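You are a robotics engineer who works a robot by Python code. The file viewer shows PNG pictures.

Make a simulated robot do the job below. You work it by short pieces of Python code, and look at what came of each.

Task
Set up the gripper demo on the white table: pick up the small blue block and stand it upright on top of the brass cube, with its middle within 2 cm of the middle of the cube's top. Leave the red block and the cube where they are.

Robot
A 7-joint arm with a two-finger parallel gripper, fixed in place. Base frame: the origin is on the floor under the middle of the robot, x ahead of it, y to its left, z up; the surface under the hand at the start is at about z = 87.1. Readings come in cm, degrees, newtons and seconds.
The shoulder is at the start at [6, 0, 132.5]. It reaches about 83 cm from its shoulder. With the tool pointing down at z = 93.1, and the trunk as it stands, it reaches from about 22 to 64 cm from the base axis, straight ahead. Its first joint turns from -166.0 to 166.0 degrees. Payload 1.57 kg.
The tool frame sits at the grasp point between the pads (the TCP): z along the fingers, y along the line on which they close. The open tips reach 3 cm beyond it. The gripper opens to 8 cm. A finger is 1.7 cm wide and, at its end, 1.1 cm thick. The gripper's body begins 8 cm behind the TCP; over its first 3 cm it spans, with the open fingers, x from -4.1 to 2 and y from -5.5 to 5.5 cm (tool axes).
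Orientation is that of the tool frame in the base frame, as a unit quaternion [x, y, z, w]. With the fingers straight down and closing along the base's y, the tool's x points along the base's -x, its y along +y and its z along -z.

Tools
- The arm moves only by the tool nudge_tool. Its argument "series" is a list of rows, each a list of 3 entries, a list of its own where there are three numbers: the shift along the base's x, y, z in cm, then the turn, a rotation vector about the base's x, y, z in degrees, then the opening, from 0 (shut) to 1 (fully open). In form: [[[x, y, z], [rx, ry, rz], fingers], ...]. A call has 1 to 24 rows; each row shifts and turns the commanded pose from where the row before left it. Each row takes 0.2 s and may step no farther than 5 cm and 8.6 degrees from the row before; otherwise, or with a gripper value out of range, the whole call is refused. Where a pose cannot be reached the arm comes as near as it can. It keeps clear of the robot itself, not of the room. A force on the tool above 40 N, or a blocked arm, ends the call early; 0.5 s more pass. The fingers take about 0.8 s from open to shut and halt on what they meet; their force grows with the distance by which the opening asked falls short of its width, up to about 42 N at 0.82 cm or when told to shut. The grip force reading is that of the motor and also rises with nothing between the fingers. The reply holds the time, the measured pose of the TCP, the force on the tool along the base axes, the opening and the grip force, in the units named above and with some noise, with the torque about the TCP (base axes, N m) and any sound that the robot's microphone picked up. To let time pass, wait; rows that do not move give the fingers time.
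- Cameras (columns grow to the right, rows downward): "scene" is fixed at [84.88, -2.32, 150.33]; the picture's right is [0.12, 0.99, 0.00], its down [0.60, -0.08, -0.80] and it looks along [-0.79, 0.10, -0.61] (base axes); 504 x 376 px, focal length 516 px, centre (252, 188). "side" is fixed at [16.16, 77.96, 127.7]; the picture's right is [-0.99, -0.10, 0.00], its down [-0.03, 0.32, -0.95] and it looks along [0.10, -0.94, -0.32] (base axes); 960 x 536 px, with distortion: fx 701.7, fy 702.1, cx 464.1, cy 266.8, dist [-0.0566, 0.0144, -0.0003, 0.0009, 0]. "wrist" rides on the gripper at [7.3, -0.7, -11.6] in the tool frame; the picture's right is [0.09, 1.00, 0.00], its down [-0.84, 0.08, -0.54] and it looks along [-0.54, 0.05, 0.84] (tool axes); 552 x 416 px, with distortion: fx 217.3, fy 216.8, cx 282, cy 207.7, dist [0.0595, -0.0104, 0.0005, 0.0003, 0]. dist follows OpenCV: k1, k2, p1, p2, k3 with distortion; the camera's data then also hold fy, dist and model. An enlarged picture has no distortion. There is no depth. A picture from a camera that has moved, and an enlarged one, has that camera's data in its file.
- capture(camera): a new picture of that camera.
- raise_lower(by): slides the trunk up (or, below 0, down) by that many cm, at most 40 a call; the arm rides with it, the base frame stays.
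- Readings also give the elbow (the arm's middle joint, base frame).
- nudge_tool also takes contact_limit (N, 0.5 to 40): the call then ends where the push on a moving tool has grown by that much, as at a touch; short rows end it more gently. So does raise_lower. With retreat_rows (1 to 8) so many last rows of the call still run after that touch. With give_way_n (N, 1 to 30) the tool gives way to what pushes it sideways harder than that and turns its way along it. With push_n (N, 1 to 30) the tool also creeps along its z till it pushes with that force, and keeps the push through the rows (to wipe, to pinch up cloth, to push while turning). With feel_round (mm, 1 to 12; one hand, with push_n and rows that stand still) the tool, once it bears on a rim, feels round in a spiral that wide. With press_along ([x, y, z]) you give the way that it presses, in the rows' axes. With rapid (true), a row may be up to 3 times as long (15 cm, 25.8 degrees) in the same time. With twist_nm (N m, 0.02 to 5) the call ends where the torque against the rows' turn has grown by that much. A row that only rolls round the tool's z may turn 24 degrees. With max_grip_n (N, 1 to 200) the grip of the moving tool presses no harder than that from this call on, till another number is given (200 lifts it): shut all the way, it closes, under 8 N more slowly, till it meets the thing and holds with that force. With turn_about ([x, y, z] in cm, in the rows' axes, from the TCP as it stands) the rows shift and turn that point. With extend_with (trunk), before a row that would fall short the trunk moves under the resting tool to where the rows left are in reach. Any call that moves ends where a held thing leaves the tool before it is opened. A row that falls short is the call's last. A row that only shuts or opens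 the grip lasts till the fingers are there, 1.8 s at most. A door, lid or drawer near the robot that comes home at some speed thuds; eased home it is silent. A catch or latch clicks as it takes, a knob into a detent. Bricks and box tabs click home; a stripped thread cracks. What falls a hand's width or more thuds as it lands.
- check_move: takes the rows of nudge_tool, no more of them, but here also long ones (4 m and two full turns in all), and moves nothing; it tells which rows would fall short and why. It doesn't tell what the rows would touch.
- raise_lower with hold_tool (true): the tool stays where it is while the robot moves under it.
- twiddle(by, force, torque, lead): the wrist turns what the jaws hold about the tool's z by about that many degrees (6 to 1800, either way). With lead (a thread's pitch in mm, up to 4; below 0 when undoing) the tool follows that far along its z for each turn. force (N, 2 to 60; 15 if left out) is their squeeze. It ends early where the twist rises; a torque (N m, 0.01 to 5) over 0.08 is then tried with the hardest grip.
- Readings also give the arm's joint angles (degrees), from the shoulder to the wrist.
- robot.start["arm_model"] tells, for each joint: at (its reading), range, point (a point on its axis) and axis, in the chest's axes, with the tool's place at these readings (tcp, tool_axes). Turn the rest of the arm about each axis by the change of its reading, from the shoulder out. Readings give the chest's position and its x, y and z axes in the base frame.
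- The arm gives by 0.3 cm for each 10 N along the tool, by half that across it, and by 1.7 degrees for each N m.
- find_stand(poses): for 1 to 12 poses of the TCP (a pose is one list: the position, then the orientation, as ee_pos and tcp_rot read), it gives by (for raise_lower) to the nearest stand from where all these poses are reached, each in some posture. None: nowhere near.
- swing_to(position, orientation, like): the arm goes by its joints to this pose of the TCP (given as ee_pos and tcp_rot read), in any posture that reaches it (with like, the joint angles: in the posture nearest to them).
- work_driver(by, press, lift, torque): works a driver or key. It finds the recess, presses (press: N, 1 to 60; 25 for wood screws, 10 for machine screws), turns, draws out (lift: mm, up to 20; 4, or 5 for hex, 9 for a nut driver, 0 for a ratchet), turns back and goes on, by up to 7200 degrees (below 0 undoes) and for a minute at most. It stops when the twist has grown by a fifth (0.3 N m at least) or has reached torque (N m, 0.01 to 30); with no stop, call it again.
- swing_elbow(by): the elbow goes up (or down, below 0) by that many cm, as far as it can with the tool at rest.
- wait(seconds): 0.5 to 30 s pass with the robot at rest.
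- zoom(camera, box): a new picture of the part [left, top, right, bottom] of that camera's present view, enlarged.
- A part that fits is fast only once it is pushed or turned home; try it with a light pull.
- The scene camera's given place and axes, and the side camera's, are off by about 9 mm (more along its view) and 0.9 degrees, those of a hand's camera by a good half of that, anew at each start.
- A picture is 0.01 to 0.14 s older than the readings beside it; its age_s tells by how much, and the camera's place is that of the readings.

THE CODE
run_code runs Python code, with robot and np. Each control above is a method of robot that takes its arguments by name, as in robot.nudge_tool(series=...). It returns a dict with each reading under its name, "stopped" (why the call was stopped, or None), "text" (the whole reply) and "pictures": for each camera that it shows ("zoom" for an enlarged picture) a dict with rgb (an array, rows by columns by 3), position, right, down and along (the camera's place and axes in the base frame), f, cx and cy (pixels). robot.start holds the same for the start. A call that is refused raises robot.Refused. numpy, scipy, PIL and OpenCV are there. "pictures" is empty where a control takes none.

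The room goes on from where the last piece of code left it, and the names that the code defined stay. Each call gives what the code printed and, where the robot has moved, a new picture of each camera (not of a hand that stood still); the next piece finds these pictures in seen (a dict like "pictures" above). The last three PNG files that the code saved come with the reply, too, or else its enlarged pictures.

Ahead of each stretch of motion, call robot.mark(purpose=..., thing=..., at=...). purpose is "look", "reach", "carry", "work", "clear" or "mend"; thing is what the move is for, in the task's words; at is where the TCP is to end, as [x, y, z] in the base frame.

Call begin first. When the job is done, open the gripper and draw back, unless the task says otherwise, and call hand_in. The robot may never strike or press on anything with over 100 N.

Request:
begin()

```text
The code runs in /workdir/runs/start0.
time_s: 0.0
ee_pos: [35.77, -6.61, 118.05]
tcp_rot: [-0.001, 1.0, 0.0, -0.001]
ft_force: [-0.1, -0.6, 0.0]
moment: [0.01, -0.02, 0.01]
width: 8.01
finger_force: 0.0
joint angles: [79.3, 106.1, -80.8, 128.4, 108.2, -87.0, 50.0]
elbow: [14.02, -27.66, 141.32]
trunk travel left (down, up): [-70.0, 29.0]
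chest position: [0.01, 0.07, 132.51]
chest axes: [[1.0, 0.0, 0.0], [0.0, 1.0, 0.0], [0.0, 0.0, 1.0]]
at 0 s; pictures: scene, wrist, side
```

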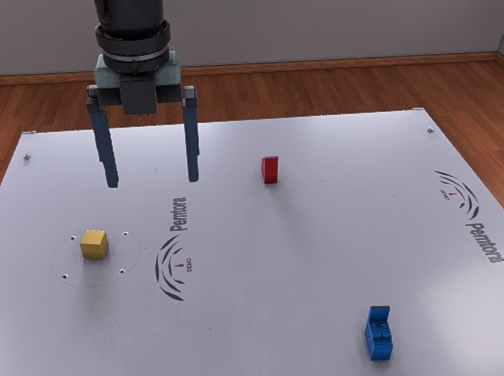

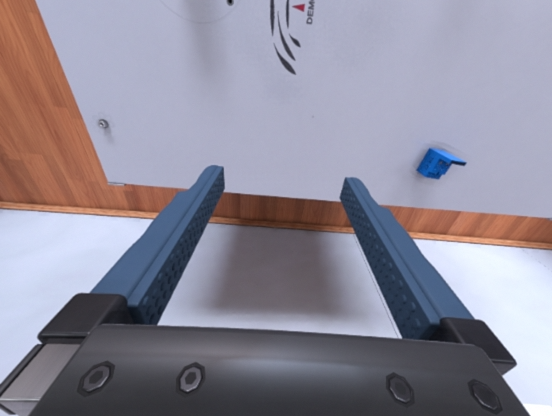

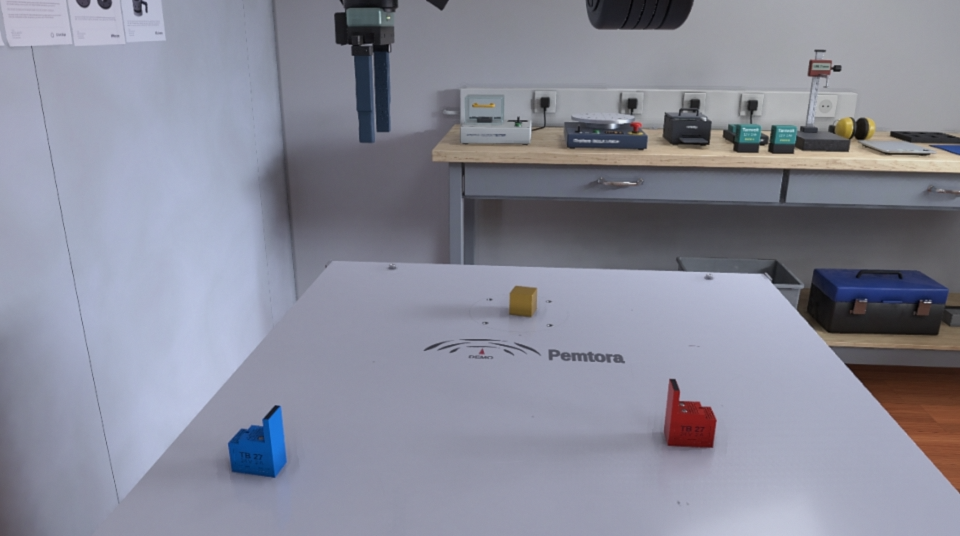

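```python
import pickle
from PIL import Image
print(robot.start.keys())
for k,p in robot.start['pictures'].items():
    print(k,{a:b for a,b in p.items() if a!='rgb'})
Z={}
def zoom(name,cam,box):
    r=robot.zoom(camera=cam,box=box)
    p=r['pictures']['zoom']; Z[name]=p
    print(name,p['rgb'].shape,{a:b for a,b in p.items() if a!='rgb'})
    Image.fromarray(p['rgb']).save(name+'.png')
    return p
zoom('side_blue','side',[200,390,320,490])
zoom('scene_blue','scene',[335,295,425,370])
zoom('wrist_blue','wrist',[400,130,485,200])
```

```text
dict_keys(['stopped', 'text', 'time_s', 'ee_pos', 'tcp_rot', 'ft_force', 'moment', 'width', 'finger_force', 'joint angles', 'elbow', 'trunk travel left (down, up)', 'chest position', 'chest axes', 'pictures', 'arm_model'])
scene {'position': array([ 84.88,  -2.32, 150.33]), 'right': array([0.1242, 0.9923, 0.    ]), 'down': array([ 0.6017, -0.0753, -0.7951]), 'along': array([-0.789 ,  0.0988, -0.6064]), 'f': 516.5, 'cx': 252.0, 'cy': 188.0, 'age_s': 0.097}
wrist {'position': array([ 28.53,  -7.16, 129.63]), 'right': array([-9.070e-02,  9.959e-01, -4.000e-04]), 'down': array([0.8363, 0.0765, 0.543 ]), 'along': array([ 0.5408,  0.049 , -0.8397]), 'f': 217.3, 'cx': 282.0, 'cy': 207.7, 'fy': 216.8, 'dist': array([ 0.0595, -0.0104,  0.0005,  0.0003,  0.    ]), 'model': 'radial', 'age_s': 0.104}
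side {'position': array([ 16.16,  77.96, 127.7 ]), 'right': array([-0.9948, -0.1018,  0.    ]), 'down': array([-0.0328,  0.3205, -0.9467]), 'along': array([ 0.0963, -0.9418, -0.3222]), 'f': 701.7, 'cx': 464.1, 'cy': 266.8, 'fy': 702.1, 'dist': array([-0.0566,  0.0144, -0.0003,  0.0009,  0.    ]), 'model': 'radial', 'age_s': 0.083}
side_blue (538, 960, 3) {'position': array([ 16.16,  77.96, 127.7 ]), 'right': array([-0.9948, -0.1018,  0.    ]), 'down': array([-0.0328,  0.3205, -0.9467]), 'along': array([ 0.0963, -0.9418, -0.3222]), 'f': 3675.3, 'cx': 1561.2, 'cy': -647.9, 'age_s': 0.083}
scene_blue (376, 504, 3) {'position': array([ 84.88,  -2.32, 150.33]), 'right': array([0.1242, 0.9923, 0.    ]), 'down': array([ 0.6017, -0.0753, -0.7951]), 'along': array([-0.789 ,  0.0988, -0.6064]), 'f': 2589.5, 'cx': -389.7, 'cy': -536.4, 'age_s': 0.097}
wrist_blue (417, 552, 3) {'position': array([ 28.53,  -7.16, 129.63]), 'right': array([-9.070e-02,  9.959e-01, -4.000e-04]), 'down': array([0.8363, 0.0765, 0.543 ]), 'along': array([ 0.5408,  0.049 , -0.8397]), 'f': 1319.2, 'cx': -665.6, 'cy': 462.6, 'age_s': 0.104}
at 0 s; pictures: side_blue.png, scene_blue.png, wrist_blue.png
```

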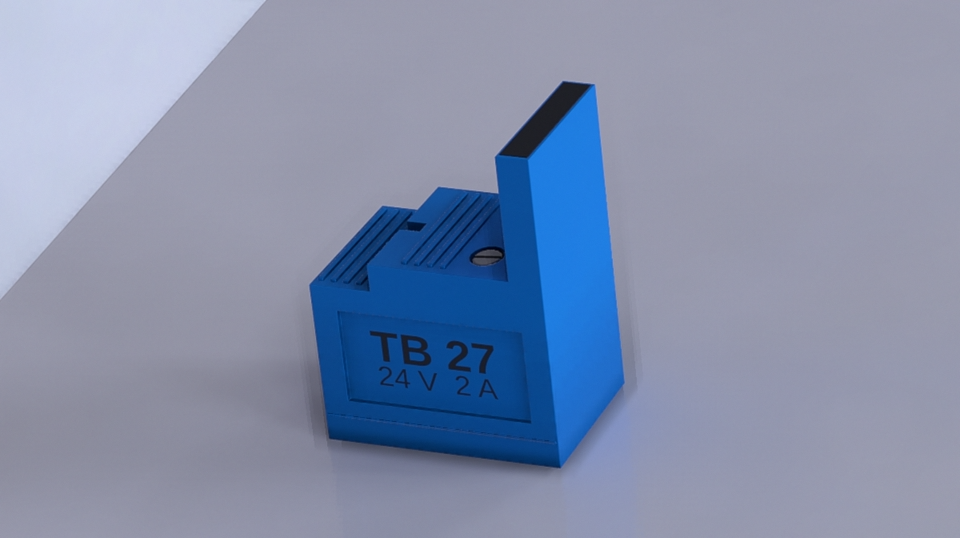

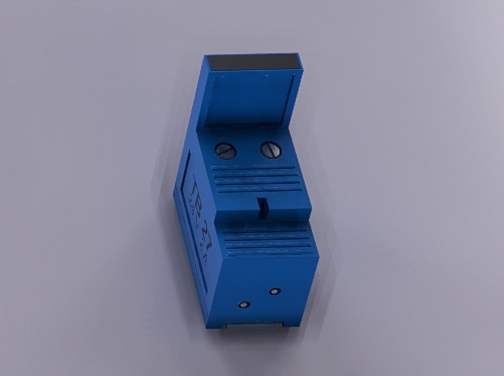

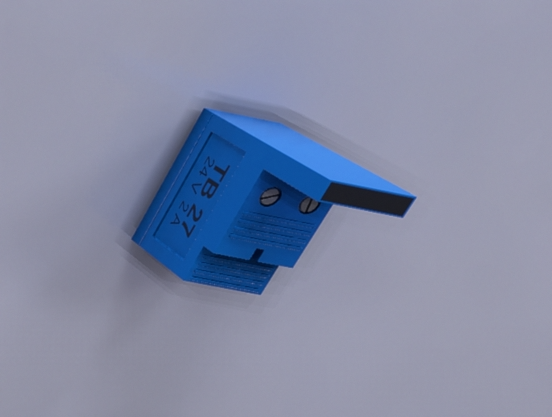

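```python
zoom('side_cube','side',[470,270,570,335])
zoom('scene_cube','scene',[55,215,135,285])
zoom('side_red','side',[640,365,740,460])
```

```text
side_cube (538, 960, 3) {'position': array([ 16.16,  77.96, 127.7 ]), 'right': array([-0.9948, -0.1018,  0.    ]), 'down': array([-0.0328,  0.3205, -0.9467]), 'along': array([ 0.0963, -0.9418, -0.3222]), 'f': 5794.1, 'cx': 17.5, 'cy': -26.3, 'age_s': 0.083}
scene_cube (376, 504, 3) {'position': array([ 84.88,  -2.32, 150.33]), 'right': array([0.1242, 0.9923, 0.    ]), 'down': array([ 0.6017, -0.0753, -0.7951]), 'along': array([-0.789 ,  0.0988, -0.6064]), 'f': 2774.5, 'cx': 1095.3, 'cy': -145.0, 'age_s': 0.097}
side_red (538, 960, 3) {'position': array([ 16.16,  77.96, 127.7 ]), 'right': array([-0.9948, -0.1018,  0.    ]), 'down': array([-0.0328,  0.3205, -0.9467]), 'along': array([ 0.0963, -0.9418, -0.3222]), 'f': 3893.5, 'cx': -784.3, 'cy': -547.2, 'age_s': 0.083}
at 0 s; pictures: side_cube.png, scene_cube.png, side_red.png
```

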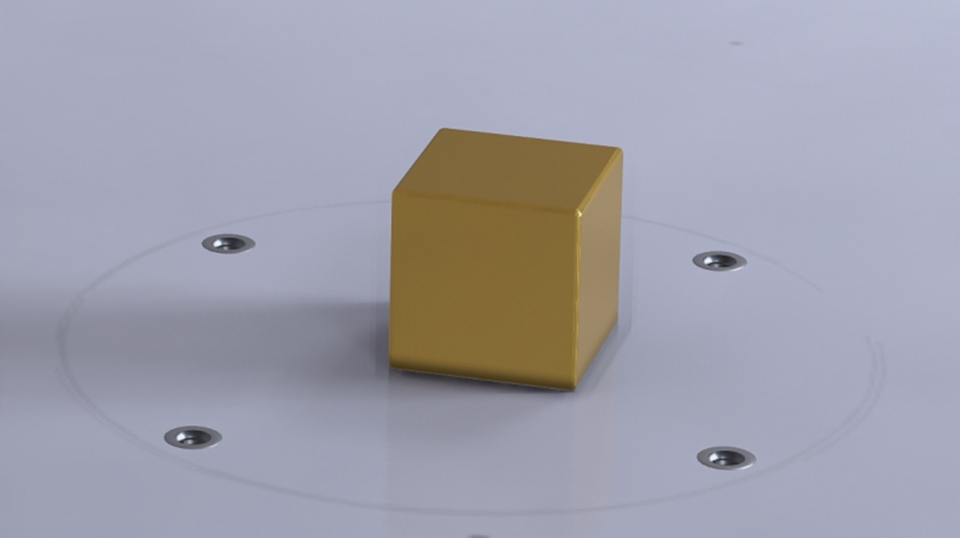

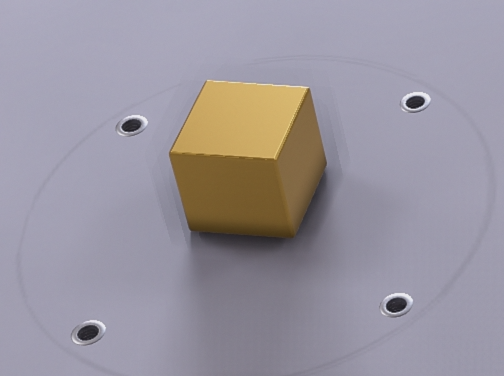

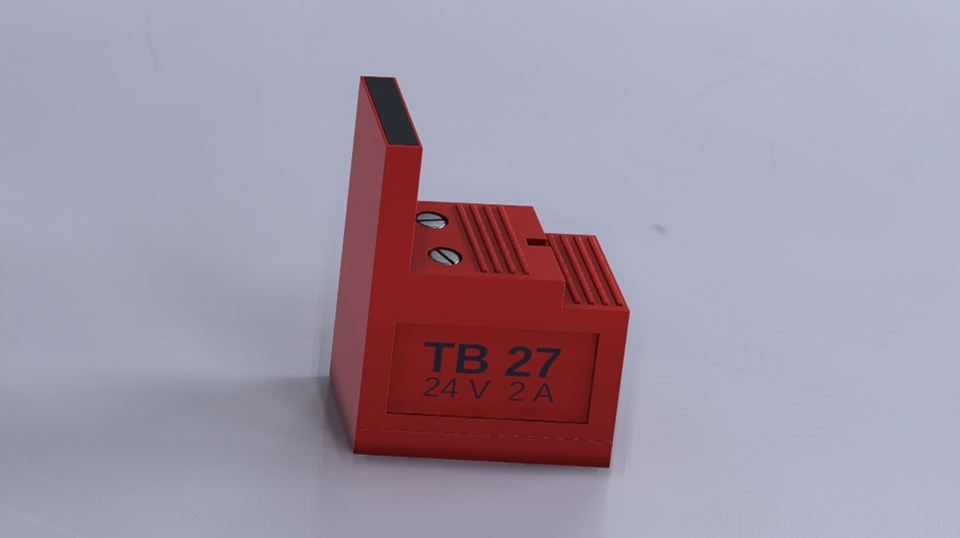

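```python
import cv2
def ray(p,uv):
    u,v=uv
    if 'dist' in p:
        K=np.array([[p['f'],0,p['cx']],[0,p['fy'],p['cy']],[0,0,1]])
        x,y=cv2.undistortPoints(np.array([[[u,v]]],float),K,np.array(p['dist']))[0,0]
    else:
        x,y=(u-p['cx'])/p['f'],(v-p['cy'])/p['f']
    d=p['along']+x*p['right']+y*p['down']
    return np.array(p['position']),d/np.linalg.norm(d)
def onz(p,uv,z):
    o,d=ray(p,uv); return o+d*(z-o[2])/d[2]
def tri(obs):
    A=np.zeros((3,3));b=np.zeros(3);R=[ray(p,uv) for p,uv in obs]
    for o,d in R:
        M=np.eye(3)-np.outer(d,d);A+=M;b+=M@o
    X=np.linalg.solve(A,b)
    return X,[np.linalg.norm(np.cross(X-o,d)) for o,d in R]
np.set_printoptions(precision=2,suppress=True)
# blue: plate top corners: (back,-y),(back,+y),(front,-y),(front,+y)
B={'pt_b-':dict(side_blue=(596,84),scene_blue=(204,55),wrist_blue=(330,181)),
   'pt_b+':dict(side_blue=(528,158),scene_blue=(299,53),wrist_blue=(417,198)),
   'pt_f-':dict(side_blue=(563,81),scene_blue=(209,71),wrist_blue=(322,201)),
   'pt_f+':dict(side_blue=(495,156),scene_blue=(303,69),wrist_blue=(404,218)),
   'bot_b-':dict(side_blue=(624,384),scene_blue=(173,194),wrist_blue=(204,108)),
   'bot_f+':dict(side_blue=(329,438),scene_blue=(300,327)),
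   'bot_f-':dict(scene_blue=(207,328),wrist_blue=(131,239)),
   'low_f+':dict(side_blue=(310,284),scene_blue=(319,255),wrist_blue=(262,295)),
   'low_f-':dict(side_blue=(382,206),scene_blue=(222,256),wrist_blue=(184,281)),
   'mid_f+':dict(side_blue=(367,264),scene_blue=(311,208),wrist_blue=(293,268)),
   'mid_f-':dict(side_blue=(438,187),scene_blue=(217,211),wrist_blue=(204,248)),
}
for k,v in B.items():
    X,e=tri([(Z[n],uv) for n,uv in v.items()]);print(k,X,np.array(e))
C={'c_+x+y':dict(side_cube=(392,193),scene_cube=(276,159)),
   'c_-x+y':dict(side_cube=(580,211),scene_cube=(310,87)),
   'c_-x-y':dict(side_cube=(624,149),scene_cube=(206,80)),
   'c_+x-y':dict(side_cube=(442,127),scene_cube=(169,152)),
   'cb_+x+y':dict(side_cube=(389,368),scene_cube=(294,238)),
   'h++':dict(side_cube=(192,437),scene_cube=(396,304)),
   'h-+':dict(side_cube=(726,458),scene_cube=(415,102)),
   'h--':dict(side_cube=(719,261),scene_cube=(131,125)),
   'h+-':dict(side_cube=(228,244),scene_cube=(88,332)),
}
for k,v in C.items():
    X,e=tri([(Z[n],uv) for n,uv in v.items()]);print(k,X,np.array(e))
for n,uv in [('side_blue',(329,438)),('side_blue',(561,467)),('side_blue',(624,384)),('scene_blue',(207,328)),('scene_blue',(300,327)),('scene_blue',(173,194)),('wrist_blue',(204,108)),('wrist_blue',(131,239))]:
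    print(n,onz(Z[n],uv,87.1))
zoom('wrist_top','wrist',[150,0,350,100])
zoom('side_fing','side',[320,30,430,160])
zoom('scene_fing','scene',[70,70,220,200])
```

```text
pt_b- [39.57 20.99 93.71] [0.17 1.04 1.04]
pt_b+ [39.83 23.64 93.75] [0.17 1.05 1.05]
pt_f- [40.16 20.99 93.75] [0.19 1.08 1.07]
pt_f+ [40.42 23.58 93.75] [0.2  1.06 1.05]
bot_b- [39.56 21.01 87.35] [0.17 1.04 1.01]
bot_f+ [44.6  22.45 86.76] [0.24 0.24]
bot_f- [44.12 20.38 87.71] [0.98 0.98]
low_f+ [44.33 23.22 90.66] [0.19 1.06 1.04]
low_f- [44.09 20.56 90.65] [0.2  1.04 1.01]
mid_f+ [43.16 23.31 91.19] [0.19 1.07 1.05]
mid_f- [42.92 20.59 91.05] [0.16 0.9  0.88]
c_+x+y [ 19.32 -19.78  90.39] [0.08 0.08]
c_-x+y [ 15.98 -19.09  90.39] [0.02 0.02]
c_-x-y [ 15.2  -22.45  90.36] [0.03 0.03]
c_+x-y [ 18.56 -23.14  90.42] [0.04 0.04]
cb_+x+y [ 19.32 -19.83  86.95] [0.06 0.06]
h++ [ 22.64 -16.38  86.94] [0.08 0.08]
h-+ [ 13.26 -16.45  86.91] [0.07 0.07]
h-- [ 13.27 -25.77  86.95] [0.07 0.07]
h+- [ 22.65 -25.69  86.95] [0.07 0.07]
side_blue [44.5  23.12 87.1 ]
side_blue [39.95 23.54 87.1 ]
side_blue [39.69 20.94 87.1 ]
scene_blue [44.3  19.61 87.1 ]
scene_blue [44.59 22.2  87.1 ]
scene_blue [39.79 20.   87.1 ]
wrist_blue [39.58 22.39 87.1 ]
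wrist_blue [44.24 21.93 87.1 ]
wrist_top (417, 552, 3) {'position': array([ 28.53,  -7.16, 129.63]), 'right': array([-0.09,  1.  , -0.  ]), 'down': array([0.84, 0.08, 0.54]), 'along': array([ 0.54,  0.05, -0.84]), 'f': 615.5, 'cx': 363.0, 'cy': 568.5, 'age_s': 0.104}
side_fing (538, 960, 3) {'position': array([ 16.16,  77.96, 127.7 ]), 'right': array([-0.99, -0.1 ,  0.  ]), 'down': array([-0.03,  0.32, -0.95]), 'along': array([ 0.1 , -0.94, -0.32]), 'f': 2861.2, 'cx': 846.2, 'cy': 973.2, 'age_s': 0.083}
scene_fing (376, 504, 3) {'position': array([ 84.88,  -2.32, 150.33]), 'right': array([0.12, 0.99, 0.  ]), 'down': array([ 0.6 , -0.08, -0.8 ]), 'along': array([-0.79,  0.1 , -0.61]), 'f': 1494.0, 'cx': 561.5, 'cy': 341.3, 'age_s': 0.097}
at 0 s; pictures: wrist_top.png, side_fing.png, scene_fing.png
```

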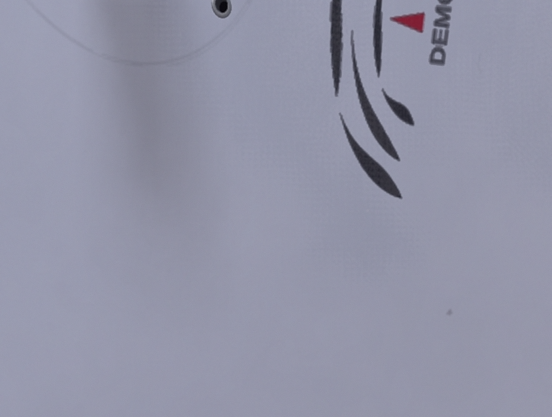

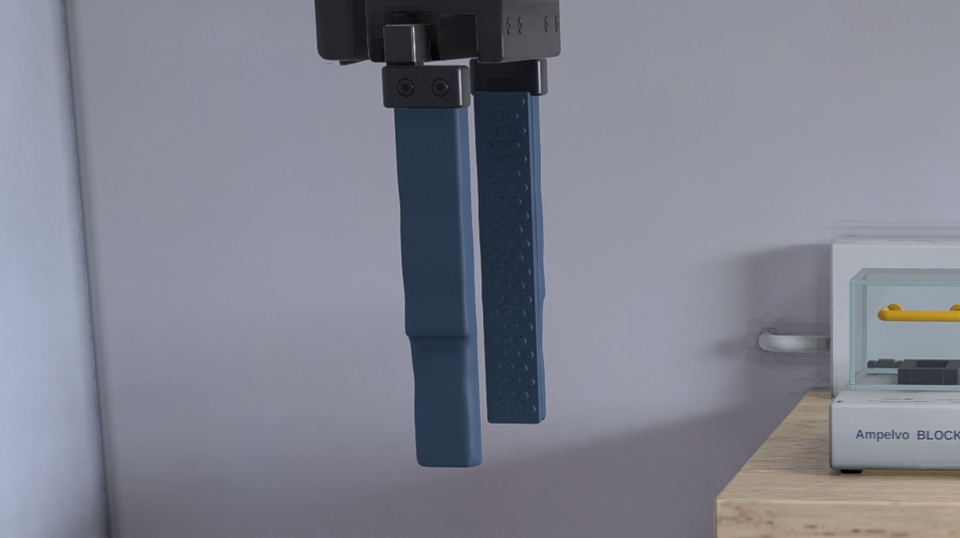

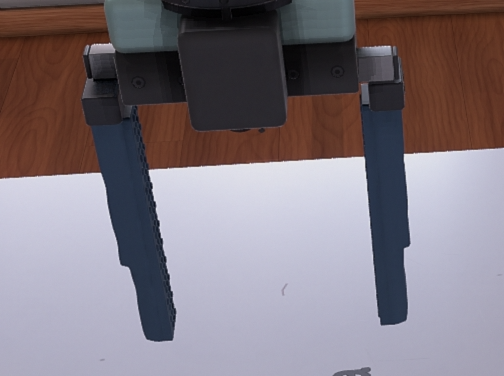

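```python
zoom('wrist_fing','wrist',[185,130,385,240])
zoom('scene_logo','scene',[135,185,225,310])
zoom('side_logo','side',[410,320,640,380])
```

```text
wrist_fing (417, 552, 3) {'position': array([ 28.53,  -7.16, 129.63]), 'right': array([-0.09,  1.  , -0.  ]), 'down': array([0.84, 0.08, 0.54]), 'along': array([ 0.54,  0.05, -0.84]), 'f': 607.3, 'cx': 267.9, 'cy': 271.4, 'age_s': 0.104}
scene_logo (376, 504, 3) {'position': array([ 84.88,  -2.32, 150.33]), 'right': array([0.12, 0.99, 0.  ]), 'down': array([ 0.6 , -0.08, -0.8 ]), 'along': array([-0.79,  0.1 , -0.61]), 'f': 1553.7, 'cx': 468.6, 'cy': 9.0, 'age_s': 0.097}
side_logo (538, 960, 3) {'position': array([ 16.16,  77.96, 127.7 ]), 'right': array([-0.99, -0.1 ,  0.  ]), 'down': array([-0.03,  0.32, -0.95]), 'along': array([ 0.1 , -0.94, -0.32]), 'f': 2917.7, 'cx': 225.3, 'cy': -78.1, 'age_s': 0.083}
at 0 s; pictures: wrist_fing.png, scene_logo.png, side_logo.png
```

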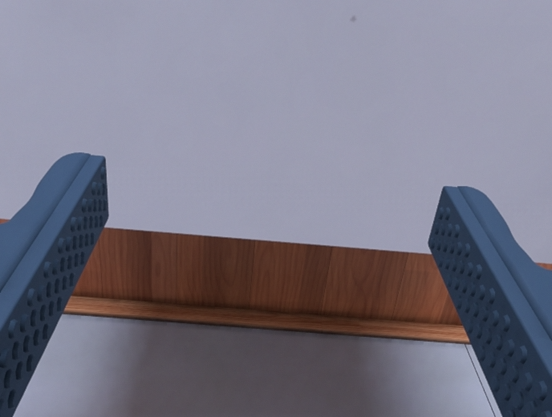

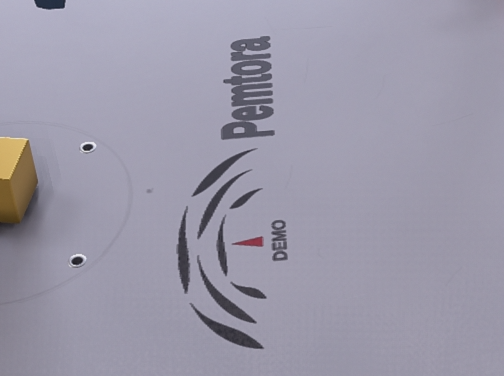

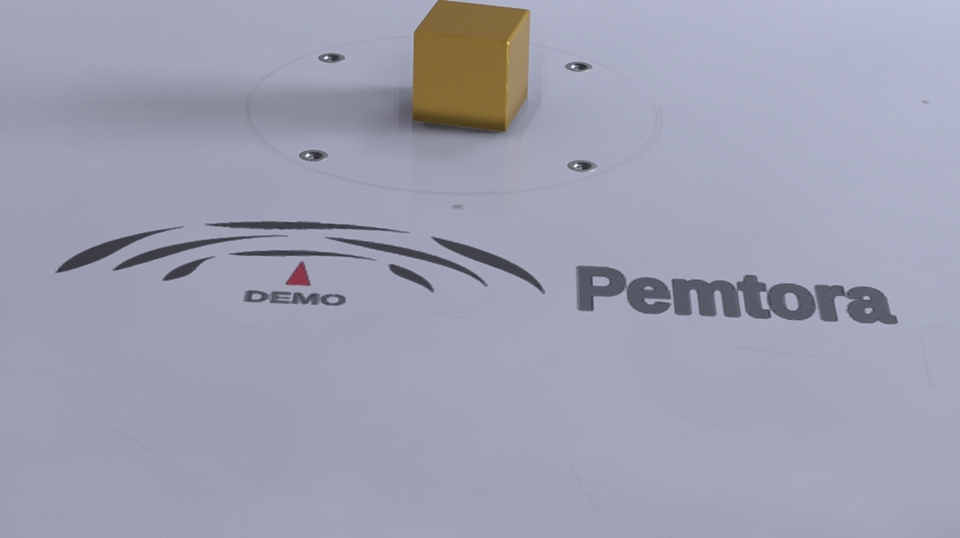

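```python
zoom('wrist_corner','wrist',[70,100,170,200])
zoom('side_corner','side',[315,245,415,290])
zoom('scene_red','scene',[230,140,310,200])
```

```text
wrist_corner (417, 552, 3) {'position': array([ 28.53,  -7.16, 129.63]), 'right': array([-0.09,  1.  , -0.  ]), 'down': array([0.84, 0.08, 0.54]), 'along': array([ 0.54,  0.05, -0.84]), 'f': 927.4, 'cx': 942.6, 'cy': 449.0, 'age_s': 0.104}
side_corner (538, 960, 3) {'position': array([ 16.16,  77.96, 127.7 ]), 'right': array([-0.99, -0.1 ,  0.  ]), 'down': array([-0.03,  0.32, -0.95]), 'along': array([ 0.1 , -0.94, -0.32]), 'f': 6708.9, 'cx': 1429.7, 'cy': 261.7, 'age_s': 0.083}
scene_red (376, 504, 3) {'position': array([ 84.88,  -2.32, 150.33]), 'right': array([0.12, 0.99, 0.  ]), 'down': array([ 0.6 , -0.08, -0.8 ]), 'along': array([-0.79,  0.1 , -0.61]), 'f': 3236.9, 'cx': 139.2, 'cy': 300.8, 'age_s': 0.097}
at 0 s; pictures: wrist_corner.png, side_corner.png, scene_red.png
```

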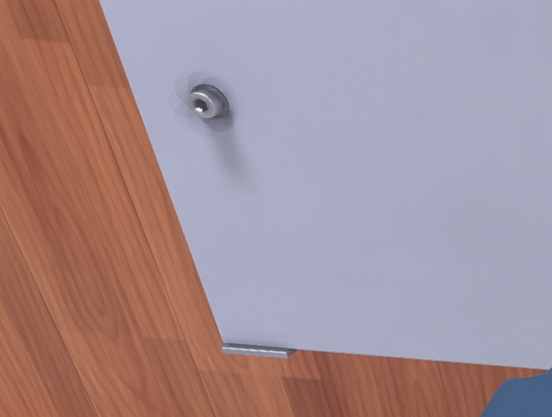

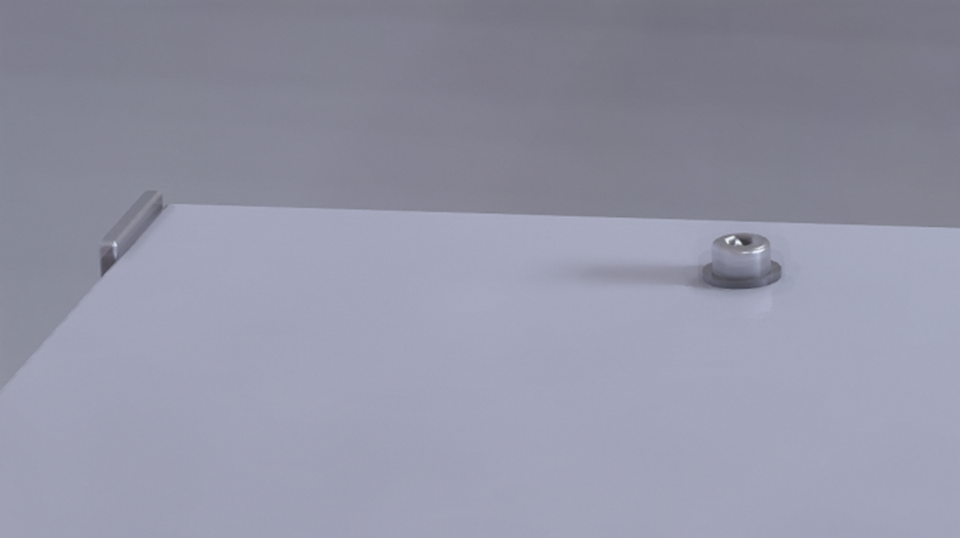

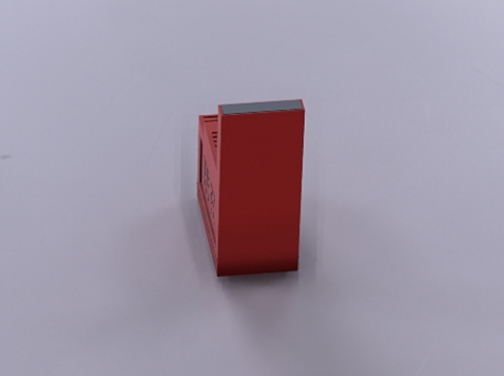

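```python
from scipy.optimize import least_squares
from scipy.spatial.transform import Rotation as Rot
P={}
P.update(B);P.update(C)
P['h++']['wrist_top']=(222,5)
P['logo1']=dict(wrist_top=(402,198),scene_logo=(264,349),side_logo=(56,272))
P['logo2']=dict(wrist_top=(400,161),scene_logo=(257,323),side_logo=(113,269))
P['logo3']=dict(wrist_top=(414,125),scene_logo=(267,298),side_logo=(163,280))
P['tri']=dict(wrist_top=(390,20),scene_logo=(232,243),side_logo=(302,261))
P['logo4']=dict(scene_logo=(258,148),side_logo=(545,294))
P['screw']=dict(wrist_corner=(201,104),side_corner=(741,241))
P['corner']=dict(wrist_corner=(223,344),side_corner=(171,204))
P['r1']=dict(scene_red=(219,115),side_red=(360,76))
P['r2']=dict(scene_red=(305,109),side_red=(386,146))
P['r3']=dict(scene_red=(298,270),side_red=(354,453))
P['r4']=dict(scene_red=(217,276),side_red=(330,376))
table=['bot_b-','bot_f+','bot_f-','cb_+x+y','h++','h-+','h--','h+-','logo1','logo2','logo3','tri','logo4','corner','r3','r4']
t0=np.array(robot.start['ee_pos'])
ctrl=[('wrist_fing',(105,156),t0+[-.85,-4,-3]),('wrist_fing',(108,221),t0+[.85,-4,-3]),
      ('wrist_fing',(444,186),t0+[-.85,4,-3]),('wrist_fing',(428,245),t0+[.85,4,-3]),
      ('scene_fing',(173,340),t0+[.85,-4,-3]),('scene_fing',(381,324),t0+[.85,4,-3]),
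      ('side_fing',(488,422),t0+[.85,-4,-3]),('side_fing',(540,423),t0+[-.85,-4,-3]),
      ('side_fing',(417,466),t0+[.85,5.1,-3]),('side_fing',(474,467),t0+[-.85,5.1,-3])]
cams=['scene','side','wrist']
def corr(p,c):
    R=Rot.from_rotvec(np.radians(c[3:])).as_matrix()
    q=dict(p);q['position']=np.array(p['position'])+c[:3]
    for k in('right','down','along'):q[k]=R@np.array(p[k])
    return q
def proj(p,X):
    d=np.array(X)-p['position'];x,y=d@p['right']/(d@p['along']),d@p['down']/(d@p['along'])
    if 'dist' in p:
        k1,k2,p1,p2,k3=p['dist'];r2=x*x+y*y;s=1+k1*r2+k2*r2*r2
        x,y=x*s+2*p1*x*y+p2*(r2+2*x*x),y*s+p1*(r2+2*y*y)+2*p2*x*y
        return np.array([p['f']*x+p['cx'],p['fy']*y+p['cy']])
    return np.array([p['f']*x+p['cx'],p['f']*y+p['cy']])
names=list(P)
X0=np.array([tri([(Z[n],uv) for n,uv in P[k].items()])[0] for k in names])
def res(x):
    cc={c:x[6*i:6*i+6] for i,c in enumerate(cams)};zt=x[18];X=x[19:].reshape(-1,3);r=[]
    Q={n:corr(p,cc[n.split('_')[0]]) for n,p in Z.items()}
    for k,Xk in zip(names,X):
        for n,uv in P[k].items(): r+=list((proj(Q[n],Xk)-uv)/1.5)
        if k in table:r.append((Xk[2]-zt)/0.05)
    for n,uv,Xk in ctrl:r+=list((proj(Q[n],Xk)-uv)/3.)
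    for c in cams:
        s=0.55 if c=='wrist' else 1
        r+=list(cc[c][:3]/(0.6*s))+list(cc[c][3:]/(0.55*s))
    r.append((zt-87.1)/0.15)
    return np.array(r)
sol=least_squares(res,np.r_[np.zeros(18),87.1,X0.ravel()],loss='soft_l1')
x=sol.x;CC={c:x[6*i:6*i+6] for i,c in enumerate(cams)};print(CC,x[18],sol.cost)
XX=dict(zip(names,x[19:].reshape(-1,3)))
Q={n:corr(p,CC[n.split('_')[0]]) for n,p in Z.items()}
for k in names:print(k,XX[k],[np.round(proj(Q[n],XX[k])-uv,1) for n,uv in P[k].items()])
for n,uv,Xk in ctrl:print(n,proj(Q[n],Xk)-uv)
```

```text
{'scene': array([-0.45,  0.46,  0.6 ,  0.36, -0.49, -0.35]), 'side': array([ 0.1 ,  0.05, -0.07,  0.1 , -0.14, -0.02]), 'wrist': array([ 0.66, -0.16, -1.22, -0.09,  0.12,  0.03])} 87.14194249493873 22.853994980641673
pt_b- [39.79 21.21 93.48] [array([-1. ,  0.1]), array([-0.4, -0.7]), array([-0.1, -0.9])]
pt_b+ [40.06 23.86 93.51] [array([-0.8,  0.5]), array([-1.2, -1.3]), array([0. , 0.1])]
pt_f- [40.38 21.22 93.51] [array([ 0.1, -0.1]), array([ 1.7, -0.9]), array([-1.6, -0.2])]
pt_f+ [40.66 23.81 93.5 ] [array([ 0.2, -0.1]), array([0.4, 0.1]), array([-0.2, -0. ])]
bot_b- [39.79 21.25 87.13] [array([-0.1, -0.2]), array([0., 0.]), array([ 0.1, -0.1])]
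bot_f+ [44.59 23.44 87.15] [array([-0.4,  0.2]), array([-0.6, -0.4])]
bot_f- [44.31 20.82 87.14] [array([-0.6,  0.3]), array([0.7, 0.2])]
low_f+ [44.55 23.45 90.42] [array([ 0.3, -0.2]), array([0.7, 0.2]), array([-0.3, -0.2])]
low_f- [44.3  20.8  90.42] [array([ 0.8, -0.7]), array([1.5, 2.1]), array([ 0.1, -0.5])]
mid_f+ [43.39 23.53 90.96] [array([0.3, 0.1]), array([ 0.6, -0.4]), array([-0.6,  0.4])]
mid_f- [43.15 20.85 90.9 ] [array([0.7, 0.4]), array([-2.3,  1. ]), array([6.6, 5.1])]
c_+x+y [ 19.49 -18.5   90.55] [array([ 0.4, -0.5]), array([0.4, 1.4])]
c_-x+y [ 16.17 -17.78  90.59] [array([-0.4,  0.5]), array([-0.4, -1.5])]
c_-x-y [ 15.4  -21.12  90.54] [array([-0.2,  0.3]), array([-0.2, -0.7])]
c_+x-y [ 18.72 -21.84  90.59] [array([-0.1,  0.1]), array([-0.1, -0.3])]
cb_+x+y [ 19.49 -18.53  87.15] [array([-0. ,  0.2]), array([-0.2, -0. ])]
h++ [ 22.79 -15.11  87.15] [array([ 0. , -0.1]), array([0.5, 0.6]), array([-0.6, -0.5])]
h-+ [ 13.51 -15.12  87.14] [array([-0.1, -0. ]), array([ 0. , -0.2])]
h-- [ 13.52 -24.38  87.14] [array([ 0.1, -0.2]), array([0.1, 0.2])]
h+- [ 22.79 -24.38  87.14] [array([ 0.2, -0.3]), array([0.2, 0.4])]
logo1 [30.25 -5.06 87.14] [array([-0.2,  0.4]), array([-0.2, -0.9]), array([-0.1,  0.3])]
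logo2 [28.47 -5.39 87.15] [array([-0.1, -0.1]), array([-0.4, -0.4]), array([-0.3,  0.7])]
logo3 [26.79 -4.82 87.14] [array([0.2, 0.2]), array([-0.4, -0.2]), array([0. , 0.2])]
tri [22.55 -6.63 87.15] [array([ 0.2, -1.4]), array([-0. ,  0.8]), array([-0.6, -0. ])]
logo4 [14.8  -4.99 87.14] [array([-0.1, -0.3]), array([-0.1,  0. ])]
screw [ 40.95 -37.62  87.87] [array([0.1, 1.4]), array([0.5, 0.1])]
corner [ 52.75 -40.92  87.14] [array([ 0. , -0.7]), array([-0.2, -0.2])]
r1 [ 1.85 11.94 93.45] [array([0.3, 0.8]), array([ 0.3, -0.4])]
r2 [ 1.87 14.66 93.49] [array([0.1, 0.3]), array([ 0.1, -0.1])]
r3 [ 1.86 14.67 87.16] [array([-0.3, -0.2]), array([-0.1,  0.3])]
r4 [ 1.85 12.02 87.13] [array([0.2, 0.1]), array([ 0.1, -0.3])]
wrist_fing [1.25 0.19]
wrist_fing [ 1.83 -0.51]
wrist_fing [-1.03 -0.81]
wrist_fing [-1.49  1.18]
scene_fing [ 1.03 -0.19]
scene_fing [-1.65  0.93]
side_fing [-0.92 -0.97]
side_fing [ 0.6  -1.33]
side_fing [-0.62  0.24]
side_fing [1.44 0.04]
at 0 s; pictures: none, as the robot has not moved
```

```python
blk=np.mean([XX[k][:2] for k in['pt_b-','pt_b+','low_f+','low_f-']],0)
v=XX['low_f+']+XX['low_f-']-XX['pt_b-']-XX['pt_b+'];yb=np.degrees(np.arctan2(v[1],v[0]))
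cube=np.mean([XX[k] for k in['c_+x+y','c_-x+y','c_-x-y','c_+x-y']],0)
v=XX['c_+x+y']+XX['c_+x-y']-XX['c_-x+y']-XX['c_-x-y'];yc=np.degrees(np.arctan2(v[1],v[0]))
print(blk,yb,cube,yc)
g=np.array([blk[0]-0.2,blk[1]+0.02,90.85])
pre=g+[0,0,8]
pl=np.array([cube[0],cube[1],g[2]+cube[2]-87.14])
rows=[[list(pre-t0),[0,0,yb],0.7],[[0,0,-8],[0,0,0],0.7],[[0,0,10],[0,0,0],0.3],[list(pl+[0,0,5]-g-[0,0,10]),[0,0,yc-yb],0.3],[[0,0,-5],[0,0,0],0.3],[[0,0,12],[0,0,0],0.7]]
rows=[[[float(a) for a in r[0]],[float(a) for a in r[1]],r[2]] for r in rows]
print(robot.check_move(series=rows)['text'])
```

```text
[42.18 22.33] -5.215251731792429 [ 17.44 -19.81  90.57] -12.151565159249579
would fall short: row 4 (row 4: joint 4 at its end (1 is at the shoulder); short by 15.9 cm and 2.0 degrees; another posture of the arm reaches the last pose; with extend_with the robot looks for a place from which the rows are in reach)
at 0 s; pictures: scene, wrist, side
```

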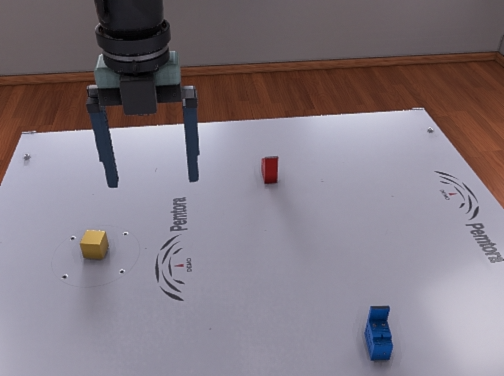

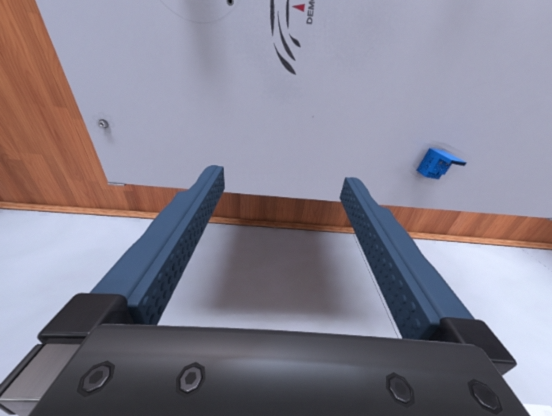

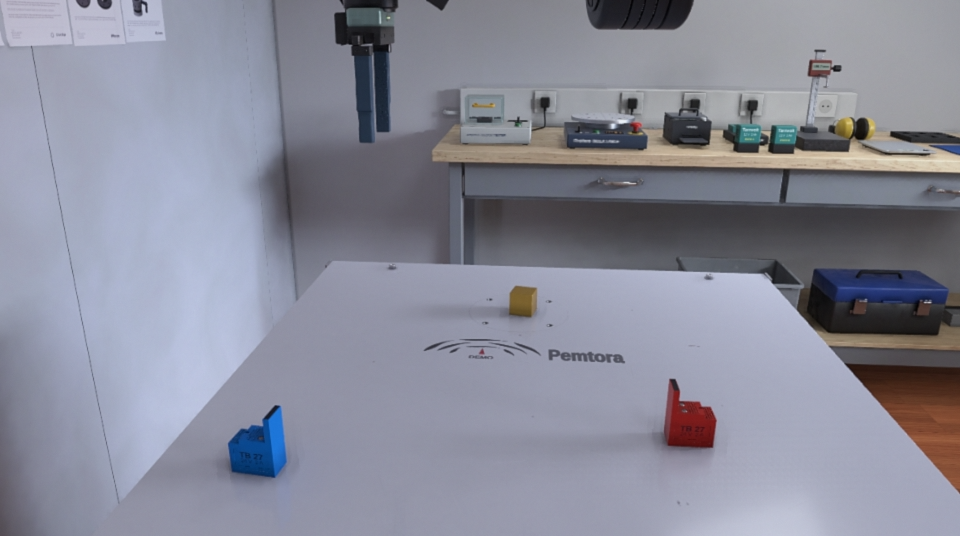

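```python
print(robot.start['arm_model'])
R0=Rot.from_quat([0,1,0,0])
def quat(yaw): return [float(a) for a in (Rot.from_euler('z',yaw,degrees=True)*R0).as_quat()]
def pose(p,yaw): return [float(a) for a in p]+quat(yaw)
r=robot.find_stand(poses=[pose(pre,yb),pose(g,yb),pose(pl,yc),pose(pl+[0,0,5],yc),pose(pl+[0,0,10],yc)]);print(r['text'])
```

```text
{'at': [79.33, 106.12, -80.76, 128.43, 108.24, -87.02, 49.98], 'range': [[-164.0, 164.0], [-66.0, 124.0], [-147.0, 147.0], [2.0, 147.0], [-164.0, 164.0], [-115.0, 115.0], [-172.0, 172.0]], 'point': [[6.0, 0.0, 9.0], [6.0, 0.0, 0.0], [7.6, -8.5, 2.5], [14.25, -27.64, 8.79], [22.65, -22.11, 9.24], [35.76, -6.52, 8.19], [35.76, -6.52, 1.19]], 'axis': [[0.0, 0.0, -1.0], [-0.9827, -0.1852, 0.0], [0.1779, -0.9441, 0.2776], [-0.2086, 0.2395, 0.9482], [0.6427, 0.7644, -0.0517], [0.7654, -0.6435, 0.0007], [0.0007, -0.0003, -1.0]], 'slides': [False, False, False, False, False, False, False], 'tcp': [35.77, -6.52, -14.31], 'tool_axes': [[-1.0, 0.0006, -0.0007], [0.0006, 1.0, -0.0003], [0.0007, -0.0003, -1.0]]}
by: 0.0
at 0 s; pictures: scene, wrist, side
```

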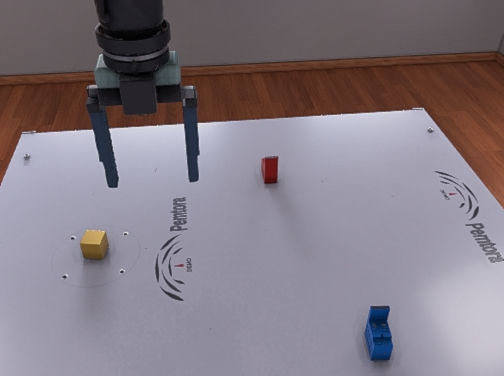

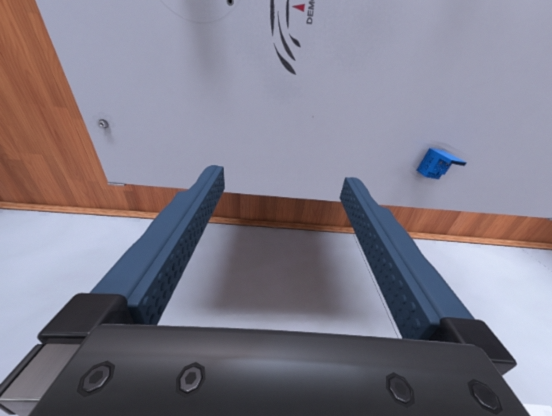

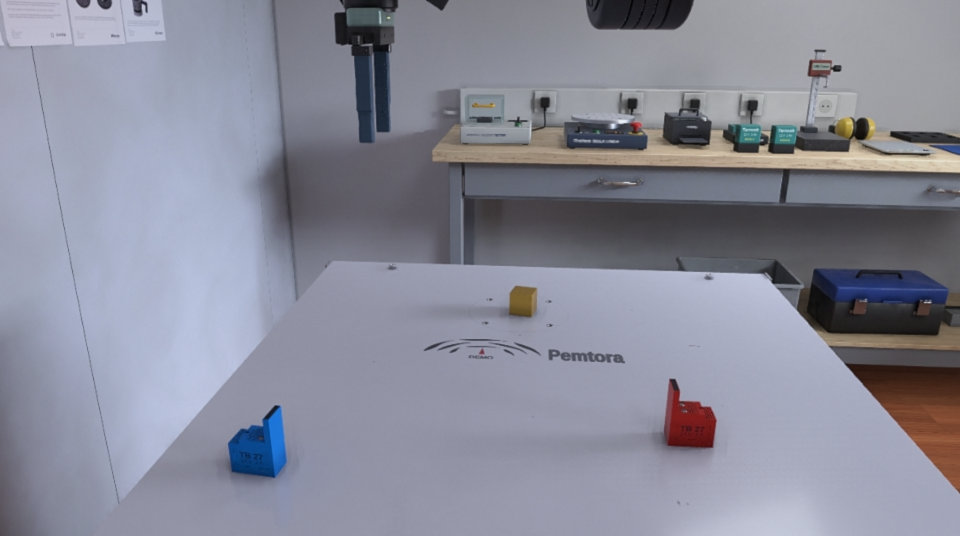

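```python
def mk(points,yaws,opens,p0,y0):
    rows=[];p=np.array(p0,float);y=y0
    for q,yy,o in zip(points,yaws,opens):
        rows.append([[float(a) for a in np.array(q)-p],[0.,0.,float(yy-y)],float(o)]);p=np.array(q,float);y=yy
    return rows
pts=[pre,g,g+[0,0,6],[38,8,100],[32,-7,100],[25,-16,100],pl+[0,0,4],pl,pl+[0,0,7],pl+[5,0,11]]
yaws=[yb,yb,yb,-7,-9,-11,yc,yc,yc,yc]
r=robot.check_move(series=mk(pts,yaws,[0.7]*len(pts),t0,0));print(r['text'])
```

```text
every row is in reach
at 0 s; pictures: scene, wrist, side
```

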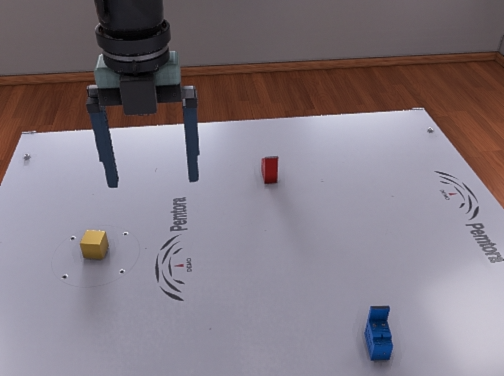

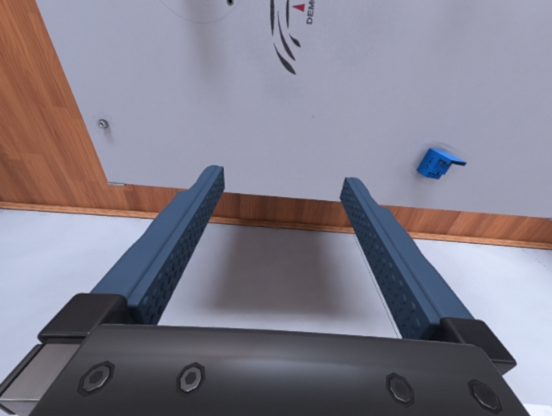

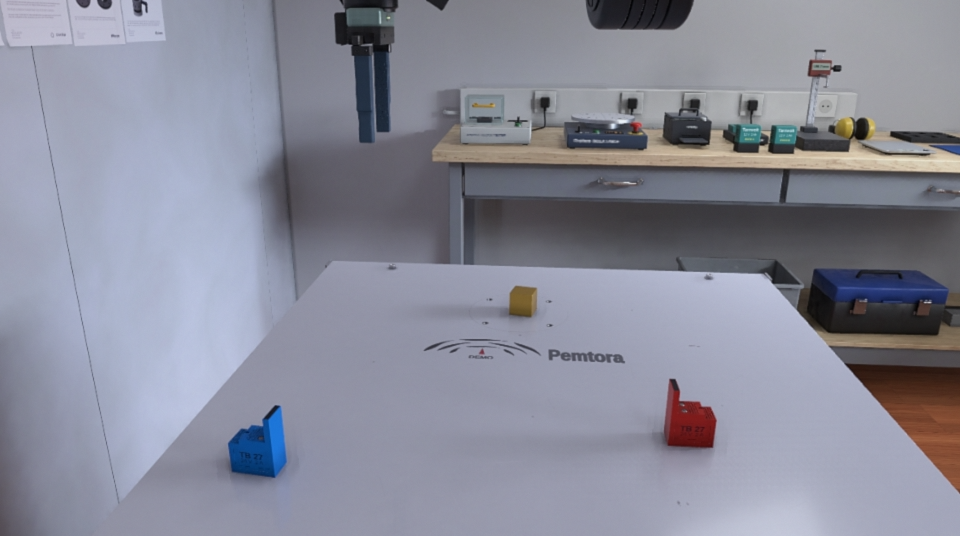

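```python
from math import comb
def bez(ctrl,n):
    c=np.array(ctrl,float);m=len(c)-1;t=np.linspace(0,1,400)
    pts=sum(comb(m,i)*(t**i*(1-t)**(m-i))[:,None]*c[i] for i in range(m+1))
    s=np.r_[0,np.cumsum(np.linalg.norm(np.diff(pts,axis=0),axis=1))]
    u=np.arange(1,n+1)/n;f=0.5-0.5*np.cos(np.pi*u);f=0.8*f+0.2*u
    return np.array([np.interp(f*s[-1],s,pts[:,k]) for k in range(3)]).T,f
cmd=t0.copy();cyaw=0.
pts,f=bez([cmd,[39,8,116],pre+[0,0,8],pre],13)
rows=mk(pts,yb*f,1-0.25*f,cmd,cyaw)
print(max(np.linalg.norm(r[0]) for r in rows))
robot.mark(purpose='reach',thing='small blue block',at=[float(a) for a in g])
r=robot.nudge_tool(series=rows);print(r['text']);cmd=pre.copy();cyaw=yb
zoom('wrist_pre','wrist',[170,40,400,240])
zoom('side_pre','side',[170,290,370,490])
zoom('scene_pre','scene',[320,230,470,376])
```

```text
4.183424482956859
time_s: 3.1
ee_pos: [42.19, 22.4, 98.98]
tcp_rot: [0.045, 0.999, -0.001, -0.002]
ft_force: [-0.9, -0.4, 0.3]
moment: [0.0, 0.0, 0.0]
width: 6.01
finger_force: 0.0
joint angles: [15.3, 92.1, -109.8, 98.5, 89.4, -70.1, 88.1]
elbow: [35.64, -5.02, 131.6]
joints allow a turn about the tool's z of: [80.0, -260.0]
trunk travel left (down, up): [-70.0, 29.0]
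chest position: [0.0, 0.13, 131.69]
chest axes: [[1.0, 0.0, 0.0], [0.0, 1.0, 0.0], [0.0, 0.0, 1.0]]
wrist_pre (417, 552, 3) {'position': array([ 34.87,  22.53, 110.55]), 'right': array([-0.,  1.,  0.]), 'down': array([ 0.84, -0.  ,  0.54]), 'along': array([ 0.54,  0.  , -0.84]), 'f': 463.3, 'cx': 269.9, 'cy': 348.1, 'age_s': 0.098}
side_pre (538, 960, 3) {'position': array([ 16.16,  77.96, 127.7 ]), 'right': array([-0.99, -0.1 ,  0.  ]), 'down': array([-0.03,  0.32, -0.95]), 'along': array([ 0.1 , -0.94, -0.32]), 'f': 1853.1, 'cx': 999.3, 'cy': -61.4, 'age_s': 0.11}
scene_pre (376, 504, 3) {'position': array([ 84.88,  -2.32, 150.33]), 'right': array([0.12, 0.99, 0.  ]), 'down': array([ 0.6 , -0.08, -0.8 ]), 'along': array([-0.79,  0.1 , -0.61]), 'f': 1330.2, 'cx': -116.3, 'cy': -108.2, 'age_s': 0.09}
at 3 s; pictures: scene, wrist, side, wrist_pre.png, side_pre.png, scene_pre.png
```

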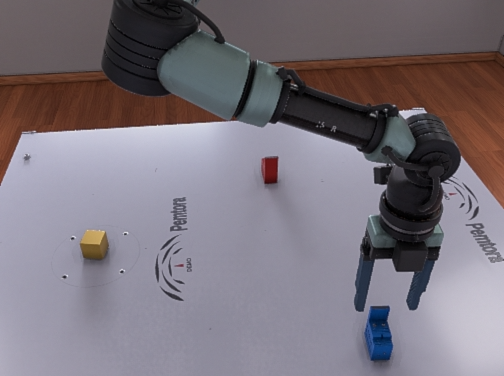

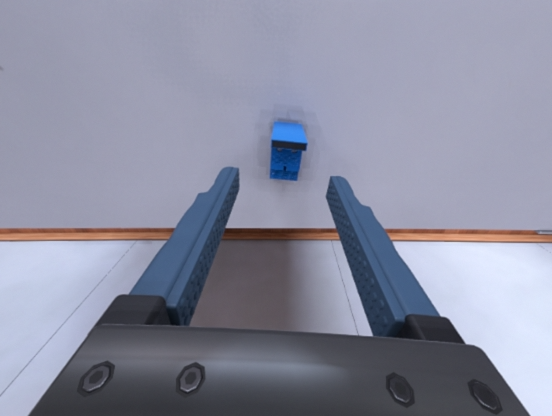

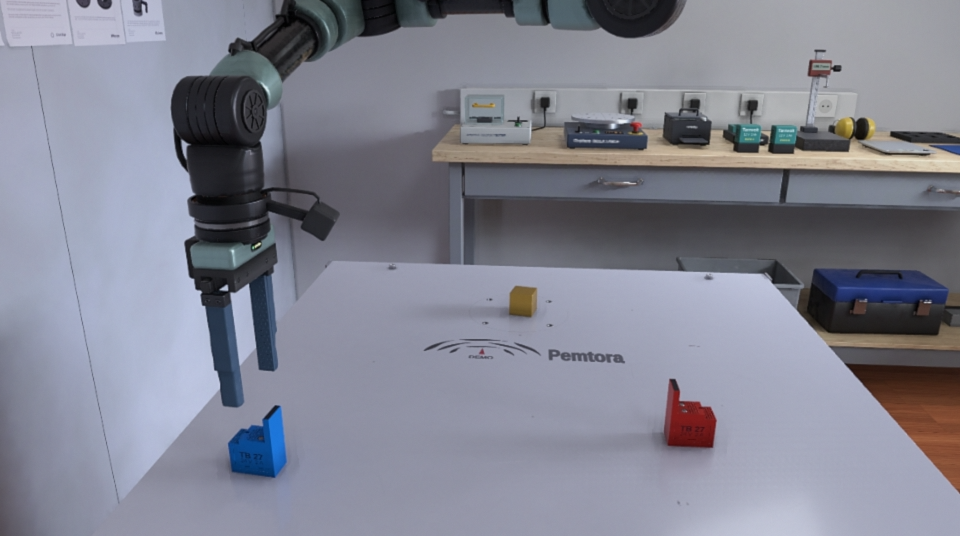

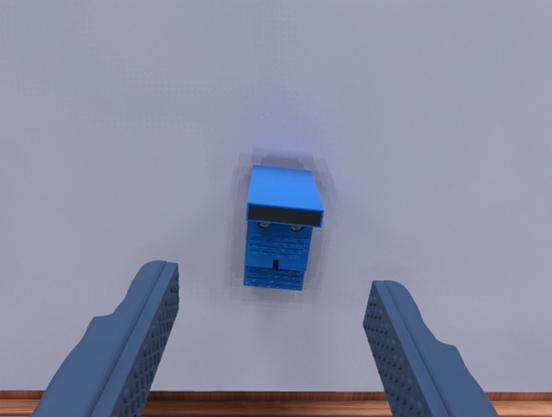

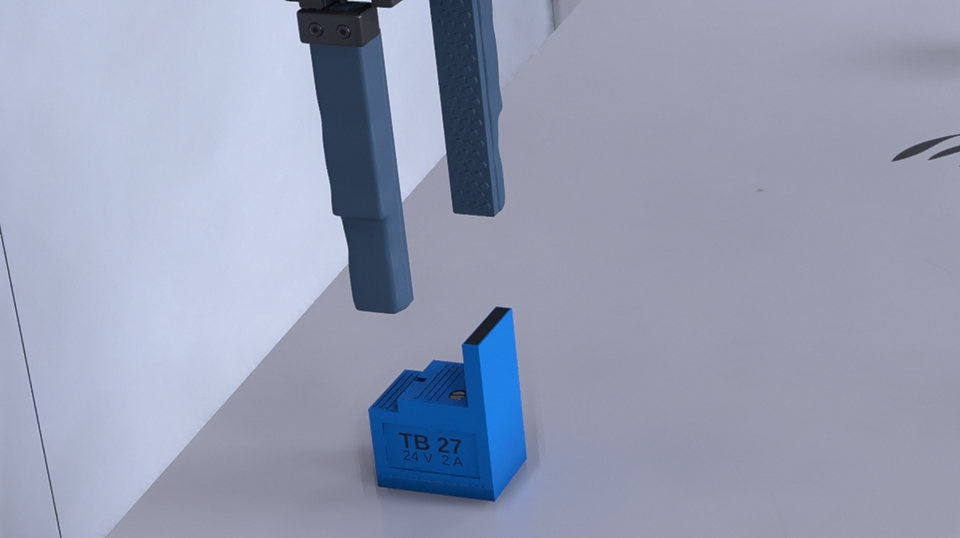

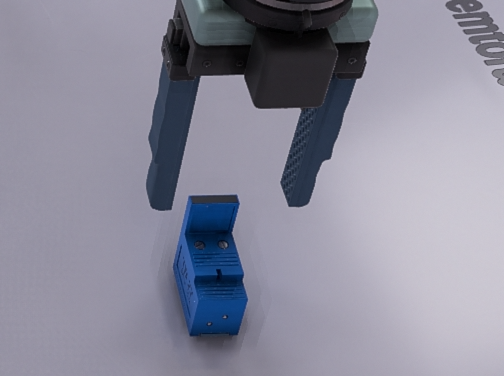

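```python
def corrw(p,yaw):
    Rz=Rot.from_euler('z',yaw,degrees=True);c=CC['wrist']
    return corr(p,np.r_[Rz.apply(c[:3]),Rz.apply(c[3:])])
w=corrw(Z['wrist_pre'],yb)
for k,uv in [('pt_b-',(247,203)),('pt_b+',(324,210)),('bot_b-',(253,165)),('low_f-',(244,285)),('low_f+',(302,290))]:
    print(k,XX[k],onz(w,uv,XX[k][2]))
s=corr(Z['side_pre'],CC['side']);c=corr(Z['scene_pre'],CC['scene'])
tp=np.array(r['ee_pos']);Rz=Rot.from_euler('z',yb,degrees=True)
print(proj(s,tp+Rz.apply([.85,-3,-3])),(454,213),proj(s,tp+Rz.apply([-.85,-3,-3])),(495,216))
print(proj(c,tp+Rz.apply([.85,-3,-3])),(171,210),proj(c,tp+Rz.apply([.85,3,-3])),(290,207))
print(tri([(s,(454,213)),(c,(171,210))]),tp+Rz.apply([.85,-3,-3]))
```

```text
pt_b- [39.79 21.21 93.48] [39.79 21.53 93.48]
pt_b+ [40.06 23.86 93.51] [40.01 24.15 93.51]
bot_b- [39.79 21.25 87.13] [39.79 21.54 87.13]
low_f- [44.3  20.8  90.42] [44.22 21.16 90.42]
low_f+ [44.55 23.45 90.42] [44.46 23.75 90.42]
[445.55 217.45] (454, 213) [488.67 221.49] (495, 216)
[178.28 212.58] (171, 210) [293.31 209.43] (290, 207)
(array([42.56, 19.01, 96.  ]), [np.float64(0.0031621219793499735), np.float64(0.003162121979352781)]) [42.76 19.34 95.98]
at 3 s; pictures: none, as the robot has not moved
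```

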